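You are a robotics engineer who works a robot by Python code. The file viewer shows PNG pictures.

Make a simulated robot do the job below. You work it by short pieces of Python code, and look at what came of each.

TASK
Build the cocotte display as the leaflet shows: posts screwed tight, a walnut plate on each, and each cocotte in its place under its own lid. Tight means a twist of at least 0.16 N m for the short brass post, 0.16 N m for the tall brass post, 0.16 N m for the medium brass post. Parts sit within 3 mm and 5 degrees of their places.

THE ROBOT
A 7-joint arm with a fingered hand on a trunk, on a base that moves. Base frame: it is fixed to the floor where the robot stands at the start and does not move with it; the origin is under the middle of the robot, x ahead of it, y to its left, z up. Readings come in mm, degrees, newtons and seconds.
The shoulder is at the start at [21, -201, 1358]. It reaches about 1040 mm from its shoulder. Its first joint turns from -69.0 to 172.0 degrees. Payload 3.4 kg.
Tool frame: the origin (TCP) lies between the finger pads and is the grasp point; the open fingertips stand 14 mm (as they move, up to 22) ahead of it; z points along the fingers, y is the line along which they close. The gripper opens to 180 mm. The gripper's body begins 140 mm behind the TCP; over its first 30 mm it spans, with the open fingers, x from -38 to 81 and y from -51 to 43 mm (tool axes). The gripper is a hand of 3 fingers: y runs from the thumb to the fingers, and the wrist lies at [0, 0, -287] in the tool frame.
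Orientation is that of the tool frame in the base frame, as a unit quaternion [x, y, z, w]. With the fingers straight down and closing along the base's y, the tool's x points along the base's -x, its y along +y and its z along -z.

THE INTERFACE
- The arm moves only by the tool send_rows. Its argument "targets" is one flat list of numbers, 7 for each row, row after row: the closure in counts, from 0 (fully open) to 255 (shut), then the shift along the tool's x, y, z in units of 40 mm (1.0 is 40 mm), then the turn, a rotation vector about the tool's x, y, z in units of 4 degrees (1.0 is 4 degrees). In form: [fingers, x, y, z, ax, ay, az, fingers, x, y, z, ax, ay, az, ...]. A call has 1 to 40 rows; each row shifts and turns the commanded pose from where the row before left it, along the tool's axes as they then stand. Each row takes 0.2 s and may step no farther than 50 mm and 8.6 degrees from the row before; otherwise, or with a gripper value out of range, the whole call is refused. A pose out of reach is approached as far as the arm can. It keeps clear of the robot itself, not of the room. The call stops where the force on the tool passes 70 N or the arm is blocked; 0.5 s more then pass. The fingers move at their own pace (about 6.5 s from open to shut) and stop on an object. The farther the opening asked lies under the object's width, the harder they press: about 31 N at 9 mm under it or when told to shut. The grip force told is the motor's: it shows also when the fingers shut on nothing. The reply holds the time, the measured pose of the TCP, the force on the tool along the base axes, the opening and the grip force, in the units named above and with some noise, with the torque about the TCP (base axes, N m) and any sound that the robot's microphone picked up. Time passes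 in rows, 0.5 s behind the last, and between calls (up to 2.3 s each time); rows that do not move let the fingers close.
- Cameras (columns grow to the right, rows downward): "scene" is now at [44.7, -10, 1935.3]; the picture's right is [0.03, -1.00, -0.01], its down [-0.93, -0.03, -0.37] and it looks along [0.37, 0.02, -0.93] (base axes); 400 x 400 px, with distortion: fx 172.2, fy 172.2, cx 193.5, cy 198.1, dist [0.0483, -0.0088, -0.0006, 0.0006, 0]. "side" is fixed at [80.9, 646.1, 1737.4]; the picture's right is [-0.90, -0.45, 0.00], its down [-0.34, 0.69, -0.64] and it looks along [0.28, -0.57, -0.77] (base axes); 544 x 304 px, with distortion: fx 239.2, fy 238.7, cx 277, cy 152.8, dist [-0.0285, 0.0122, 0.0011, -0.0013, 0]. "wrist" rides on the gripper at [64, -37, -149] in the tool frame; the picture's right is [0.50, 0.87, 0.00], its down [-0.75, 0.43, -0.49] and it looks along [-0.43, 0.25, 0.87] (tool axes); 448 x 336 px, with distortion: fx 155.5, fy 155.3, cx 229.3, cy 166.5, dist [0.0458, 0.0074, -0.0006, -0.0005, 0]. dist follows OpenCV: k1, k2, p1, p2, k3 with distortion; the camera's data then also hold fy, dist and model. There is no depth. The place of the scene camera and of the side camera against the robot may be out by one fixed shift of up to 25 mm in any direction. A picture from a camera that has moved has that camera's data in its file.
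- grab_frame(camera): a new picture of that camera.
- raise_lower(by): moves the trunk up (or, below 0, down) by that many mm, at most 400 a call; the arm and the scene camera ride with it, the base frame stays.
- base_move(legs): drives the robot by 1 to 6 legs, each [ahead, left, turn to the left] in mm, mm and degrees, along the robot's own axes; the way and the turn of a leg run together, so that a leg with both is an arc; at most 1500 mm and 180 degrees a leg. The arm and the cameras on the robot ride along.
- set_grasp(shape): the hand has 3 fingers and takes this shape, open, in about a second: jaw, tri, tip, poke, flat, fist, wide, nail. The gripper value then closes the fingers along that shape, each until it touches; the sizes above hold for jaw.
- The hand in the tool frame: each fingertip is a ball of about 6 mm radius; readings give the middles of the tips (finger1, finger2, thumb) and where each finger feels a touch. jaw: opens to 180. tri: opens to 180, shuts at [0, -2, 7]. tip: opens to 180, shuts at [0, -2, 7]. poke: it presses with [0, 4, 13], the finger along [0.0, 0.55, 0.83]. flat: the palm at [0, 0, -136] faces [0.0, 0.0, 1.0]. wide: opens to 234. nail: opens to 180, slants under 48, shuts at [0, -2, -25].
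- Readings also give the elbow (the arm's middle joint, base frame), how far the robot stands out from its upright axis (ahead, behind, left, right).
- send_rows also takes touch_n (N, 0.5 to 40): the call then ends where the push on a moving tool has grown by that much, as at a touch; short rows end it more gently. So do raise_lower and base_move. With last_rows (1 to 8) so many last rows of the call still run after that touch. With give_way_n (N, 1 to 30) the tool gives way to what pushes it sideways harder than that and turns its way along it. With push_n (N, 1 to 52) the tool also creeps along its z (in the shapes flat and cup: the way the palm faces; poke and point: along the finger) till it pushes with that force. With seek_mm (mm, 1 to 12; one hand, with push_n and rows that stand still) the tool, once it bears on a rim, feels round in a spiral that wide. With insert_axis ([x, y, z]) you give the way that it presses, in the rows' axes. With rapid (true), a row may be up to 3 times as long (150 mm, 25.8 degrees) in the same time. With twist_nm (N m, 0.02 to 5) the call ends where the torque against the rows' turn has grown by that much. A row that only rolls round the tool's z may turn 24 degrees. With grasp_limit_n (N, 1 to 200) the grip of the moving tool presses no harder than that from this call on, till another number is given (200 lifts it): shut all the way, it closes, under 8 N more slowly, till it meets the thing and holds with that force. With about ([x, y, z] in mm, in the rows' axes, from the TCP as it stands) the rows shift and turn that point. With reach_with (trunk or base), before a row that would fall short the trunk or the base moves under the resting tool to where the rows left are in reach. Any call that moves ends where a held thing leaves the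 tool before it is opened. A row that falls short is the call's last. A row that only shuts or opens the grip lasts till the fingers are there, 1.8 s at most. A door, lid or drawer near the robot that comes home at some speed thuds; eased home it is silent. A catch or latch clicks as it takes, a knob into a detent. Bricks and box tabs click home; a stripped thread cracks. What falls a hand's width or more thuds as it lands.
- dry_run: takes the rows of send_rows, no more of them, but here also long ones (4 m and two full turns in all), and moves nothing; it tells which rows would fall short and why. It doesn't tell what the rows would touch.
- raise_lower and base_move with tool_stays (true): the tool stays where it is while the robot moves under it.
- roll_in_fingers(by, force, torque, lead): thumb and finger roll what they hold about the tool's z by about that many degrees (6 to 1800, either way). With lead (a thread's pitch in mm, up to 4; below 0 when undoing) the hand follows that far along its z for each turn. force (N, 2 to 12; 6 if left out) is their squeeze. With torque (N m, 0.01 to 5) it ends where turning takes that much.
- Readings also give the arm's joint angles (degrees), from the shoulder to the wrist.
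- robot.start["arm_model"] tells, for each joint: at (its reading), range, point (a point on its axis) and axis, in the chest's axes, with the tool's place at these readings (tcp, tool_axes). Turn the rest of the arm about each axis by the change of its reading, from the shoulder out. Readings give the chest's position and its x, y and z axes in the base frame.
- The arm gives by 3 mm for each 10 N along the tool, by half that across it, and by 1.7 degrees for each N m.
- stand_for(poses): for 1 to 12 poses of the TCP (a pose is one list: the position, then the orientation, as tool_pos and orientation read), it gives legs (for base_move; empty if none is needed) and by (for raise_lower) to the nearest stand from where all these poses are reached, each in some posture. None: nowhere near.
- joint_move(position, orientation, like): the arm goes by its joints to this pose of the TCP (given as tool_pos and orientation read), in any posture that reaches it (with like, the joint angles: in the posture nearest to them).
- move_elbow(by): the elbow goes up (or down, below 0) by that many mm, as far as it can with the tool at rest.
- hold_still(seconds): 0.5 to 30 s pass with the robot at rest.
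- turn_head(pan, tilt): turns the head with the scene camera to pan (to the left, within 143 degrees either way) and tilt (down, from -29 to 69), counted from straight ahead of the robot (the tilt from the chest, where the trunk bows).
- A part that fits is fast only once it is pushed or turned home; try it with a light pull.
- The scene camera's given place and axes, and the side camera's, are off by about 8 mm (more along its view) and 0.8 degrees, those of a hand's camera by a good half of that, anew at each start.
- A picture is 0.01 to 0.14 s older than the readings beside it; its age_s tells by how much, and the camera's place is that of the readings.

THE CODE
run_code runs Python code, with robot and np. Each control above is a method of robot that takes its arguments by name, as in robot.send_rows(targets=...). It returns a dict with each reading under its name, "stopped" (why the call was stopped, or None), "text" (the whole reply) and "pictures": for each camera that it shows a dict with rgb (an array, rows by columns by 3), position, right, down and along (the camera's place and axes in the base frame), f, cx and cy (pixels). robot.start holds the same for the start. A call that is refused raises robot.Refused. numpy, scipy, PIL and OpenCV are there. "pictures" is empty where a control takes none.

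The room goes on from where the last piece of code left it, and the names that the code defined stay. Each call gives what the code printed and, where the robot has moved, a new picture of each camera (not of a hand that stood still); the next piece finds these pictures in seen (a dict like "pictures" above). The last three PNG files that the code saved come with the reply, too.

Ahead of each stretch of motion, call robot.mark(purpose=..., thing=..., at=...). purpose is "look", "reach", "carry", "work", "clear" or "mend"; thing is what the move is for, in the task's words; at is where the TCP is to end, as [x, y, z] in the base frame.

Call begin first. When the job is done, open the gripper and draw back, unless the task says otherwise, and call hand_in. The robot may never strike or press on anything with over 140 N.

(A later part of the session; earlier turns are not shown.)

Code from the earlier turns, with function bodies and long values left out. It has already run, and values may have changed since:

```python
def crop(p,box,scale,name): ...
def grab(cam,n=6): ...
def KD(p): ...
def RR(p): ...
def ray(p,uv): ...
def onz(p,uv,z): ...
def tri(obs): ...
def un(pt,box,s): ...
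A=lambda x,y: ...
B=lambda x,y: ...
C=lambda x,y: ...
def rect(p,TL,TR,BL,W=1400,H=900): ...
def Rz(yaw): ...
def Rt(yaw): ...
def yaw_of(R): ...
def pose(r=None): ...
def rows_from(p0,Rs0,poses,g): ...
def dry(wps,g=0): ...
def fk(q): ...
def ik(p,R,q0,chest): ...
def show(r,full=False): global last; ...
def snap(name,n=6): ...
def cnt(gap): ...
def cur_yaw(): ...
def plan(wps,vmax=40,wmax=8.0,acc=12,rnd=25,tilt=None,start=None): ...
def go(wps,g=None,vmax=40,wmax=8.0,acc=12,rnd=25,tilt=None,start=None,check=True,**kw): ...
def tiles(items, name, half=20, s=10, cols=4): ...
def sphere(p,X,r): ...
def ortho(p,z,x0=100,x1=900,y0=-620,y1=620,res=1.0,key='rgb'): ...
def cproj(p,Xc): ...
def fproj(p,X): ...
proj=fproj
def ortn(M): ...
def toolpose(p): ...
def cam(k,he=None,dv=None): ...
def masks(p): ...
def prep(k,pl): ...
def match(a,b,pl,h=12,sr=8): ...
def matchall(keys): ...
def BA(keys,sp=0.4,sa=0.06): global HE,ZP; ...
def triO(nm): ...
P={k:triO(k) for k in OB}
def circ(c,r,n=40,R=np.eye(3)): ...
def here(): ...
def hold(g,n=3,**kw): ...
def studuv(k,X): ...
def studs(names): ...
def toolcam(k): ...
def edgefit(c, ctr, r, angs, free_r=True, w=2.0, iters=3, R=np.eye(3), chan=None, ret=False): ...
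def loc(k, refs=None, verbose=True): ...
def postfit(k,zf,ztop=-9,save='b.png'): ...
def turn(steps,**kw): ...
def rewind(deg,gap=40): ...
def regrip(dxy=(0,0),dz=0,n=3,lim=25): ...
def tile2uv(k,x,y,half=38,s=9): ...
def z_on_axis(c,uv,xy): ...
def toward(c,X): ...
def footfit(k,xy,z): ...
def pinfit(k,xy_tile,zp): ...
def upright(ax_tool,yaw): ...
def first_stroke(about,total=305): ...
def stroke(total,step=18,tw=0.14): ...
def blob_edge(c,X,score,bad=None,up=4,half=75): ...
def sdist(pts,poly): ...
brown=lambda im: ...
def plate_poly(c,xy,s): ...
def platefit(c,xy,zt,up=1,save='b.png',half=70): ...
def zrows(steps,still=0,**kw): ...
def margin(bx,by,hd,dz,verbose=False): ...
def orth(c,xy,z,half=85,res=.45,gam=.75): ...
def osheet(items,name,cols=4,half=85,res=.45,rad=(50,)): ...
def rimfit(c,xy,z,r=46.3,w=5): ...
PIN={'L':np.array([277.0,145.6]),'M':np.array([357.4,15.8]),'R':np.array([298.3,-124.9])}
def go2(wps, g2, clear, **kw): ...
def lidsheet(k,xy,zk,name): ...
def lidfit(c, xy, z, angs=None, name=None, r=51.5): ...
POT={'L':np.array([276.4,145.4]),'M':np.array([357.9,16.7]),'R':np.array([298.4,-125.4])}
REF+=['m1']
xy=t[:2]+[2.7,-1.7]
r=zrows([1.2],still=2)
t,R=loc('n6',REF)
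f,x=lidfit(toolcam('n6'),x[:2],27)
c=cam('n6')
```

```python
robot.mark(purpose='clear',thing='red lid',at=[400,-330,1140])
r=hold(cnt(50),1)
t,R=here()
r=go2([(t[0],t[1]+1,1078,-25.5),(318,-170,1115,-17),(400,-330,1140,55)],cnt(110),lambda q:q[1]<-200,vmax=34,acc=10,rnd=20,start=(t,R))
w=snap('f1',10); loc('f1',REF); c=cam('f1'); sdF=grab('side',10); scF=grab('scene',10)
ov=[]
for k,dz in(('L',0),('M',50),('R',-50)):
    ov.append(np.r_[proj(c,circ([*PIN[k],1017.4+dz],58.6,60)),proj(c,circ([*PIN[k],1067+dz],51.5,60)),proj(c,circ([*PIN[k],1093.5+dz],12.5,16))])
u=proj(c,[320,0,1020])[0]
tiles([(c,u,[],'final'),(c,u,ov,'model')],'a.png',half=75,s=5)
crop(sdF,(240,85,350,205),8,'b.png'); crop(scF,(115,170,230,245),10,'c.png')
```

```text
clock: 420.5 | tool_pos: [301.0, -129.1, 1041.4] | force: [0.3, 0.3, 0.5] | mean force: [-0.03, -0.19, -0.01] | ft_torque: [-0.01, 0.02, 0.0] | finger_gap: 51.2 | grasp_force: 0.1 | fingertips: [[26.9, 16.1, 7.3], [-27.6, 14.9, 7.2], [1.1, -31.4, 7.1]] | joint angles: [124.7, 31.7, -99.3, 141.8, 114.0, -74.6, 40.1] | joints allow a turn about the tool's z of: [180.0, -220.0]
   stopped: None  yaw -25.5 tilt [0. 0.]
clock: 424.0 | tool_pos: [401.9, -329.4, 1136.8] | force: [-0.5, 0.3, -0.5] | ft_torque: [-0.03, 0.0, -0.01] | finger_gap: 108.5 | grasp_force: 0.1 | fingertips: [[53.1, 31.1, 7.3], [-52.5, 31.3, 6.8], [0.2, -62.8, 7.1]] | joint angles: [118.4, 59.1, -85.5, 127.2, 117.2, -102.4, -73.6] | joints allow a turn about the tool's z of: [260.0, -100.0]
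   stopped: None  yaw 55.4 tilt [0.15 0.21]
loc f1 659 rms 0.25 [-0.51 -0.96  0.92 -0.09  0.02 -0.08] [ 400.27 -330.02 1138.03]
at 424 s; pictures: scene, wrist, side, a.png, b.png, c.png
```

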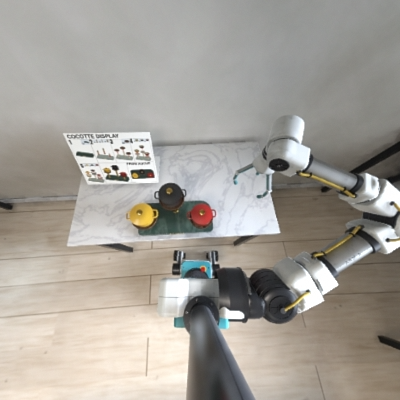

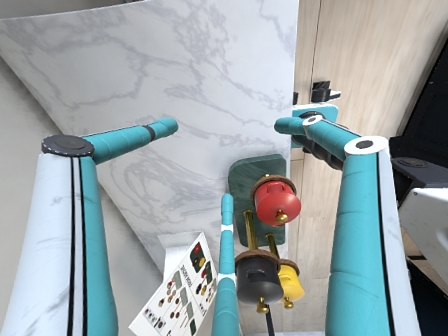

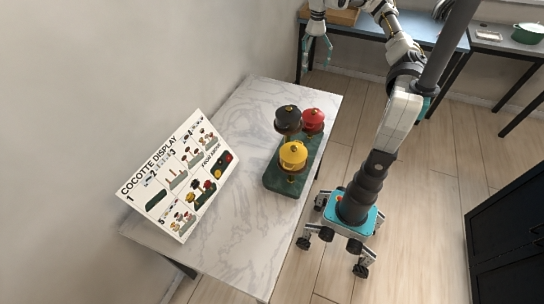

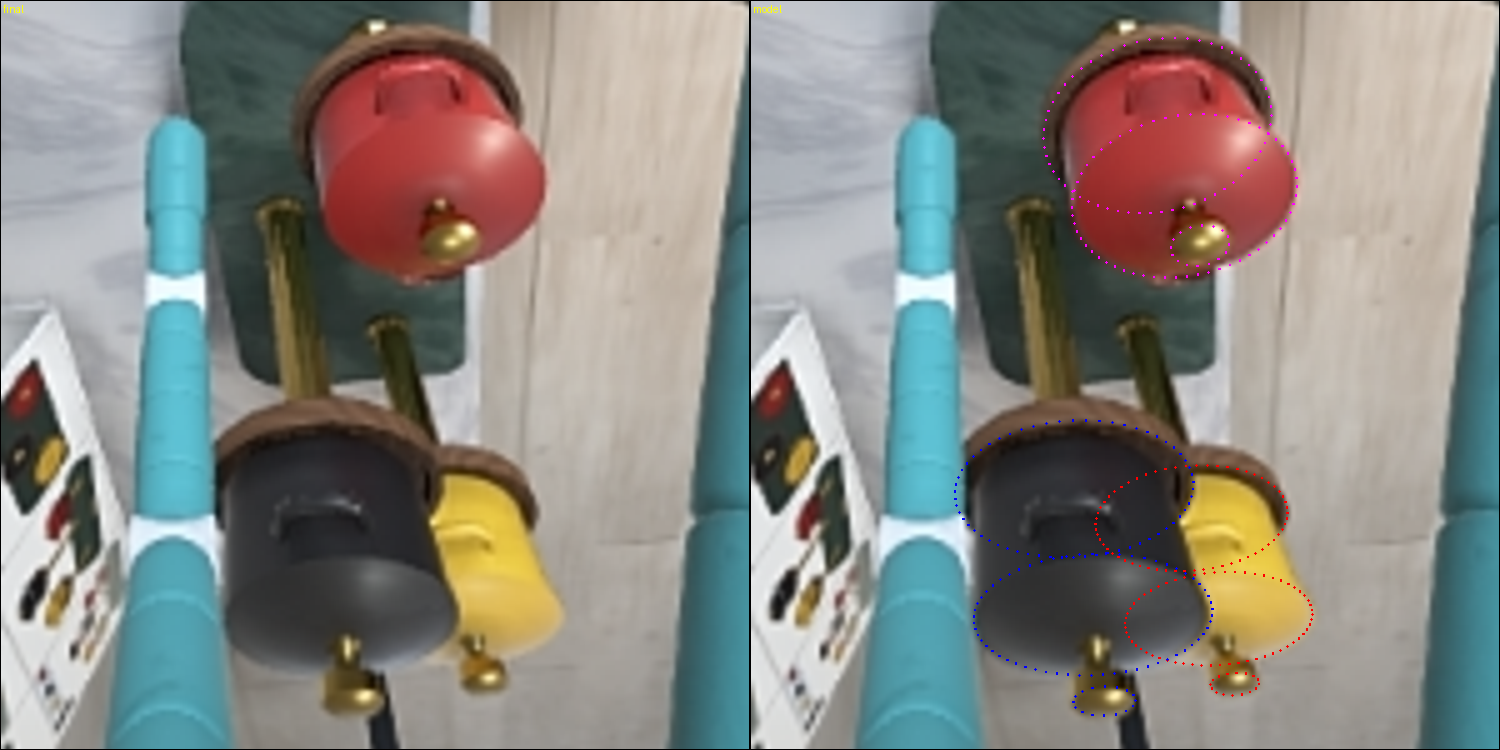

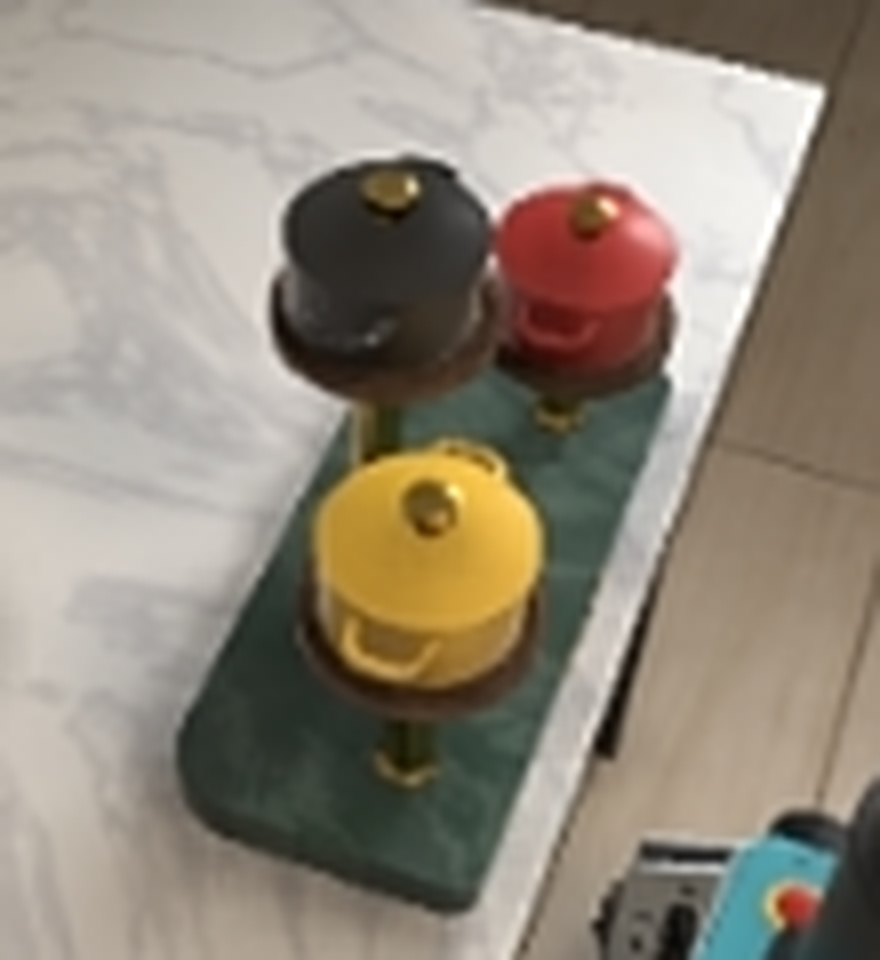

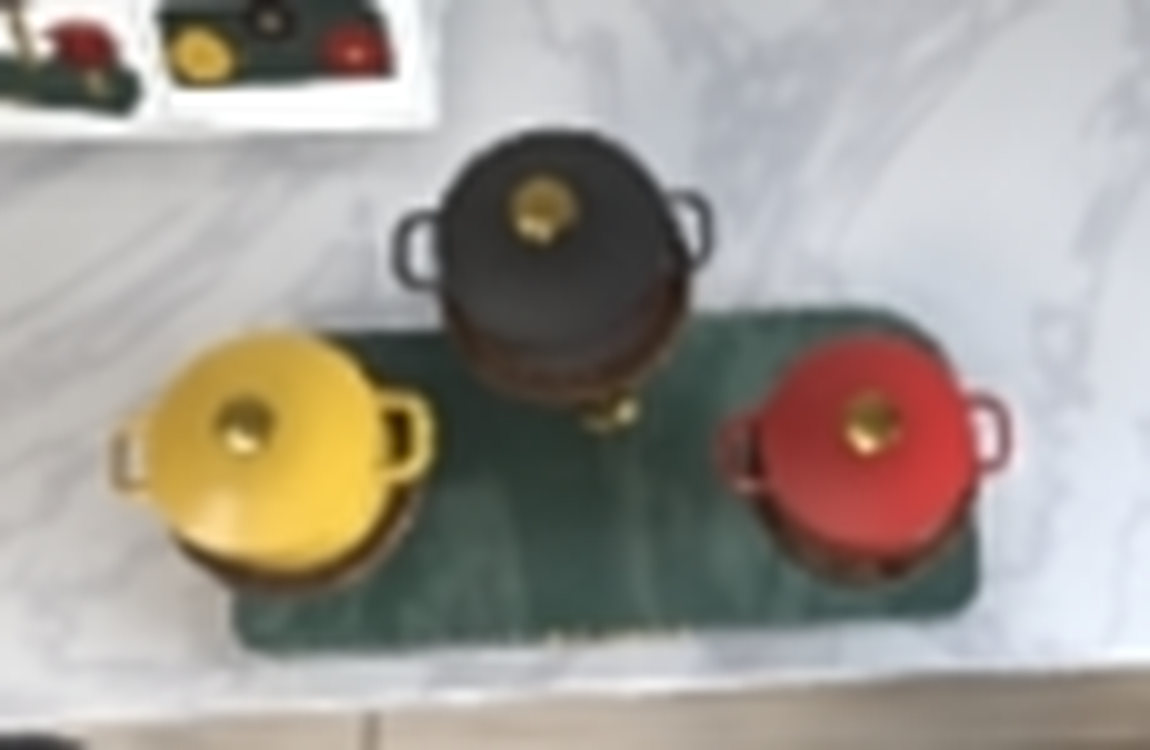

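Request:
hand_in()

```text
Handed in.
```

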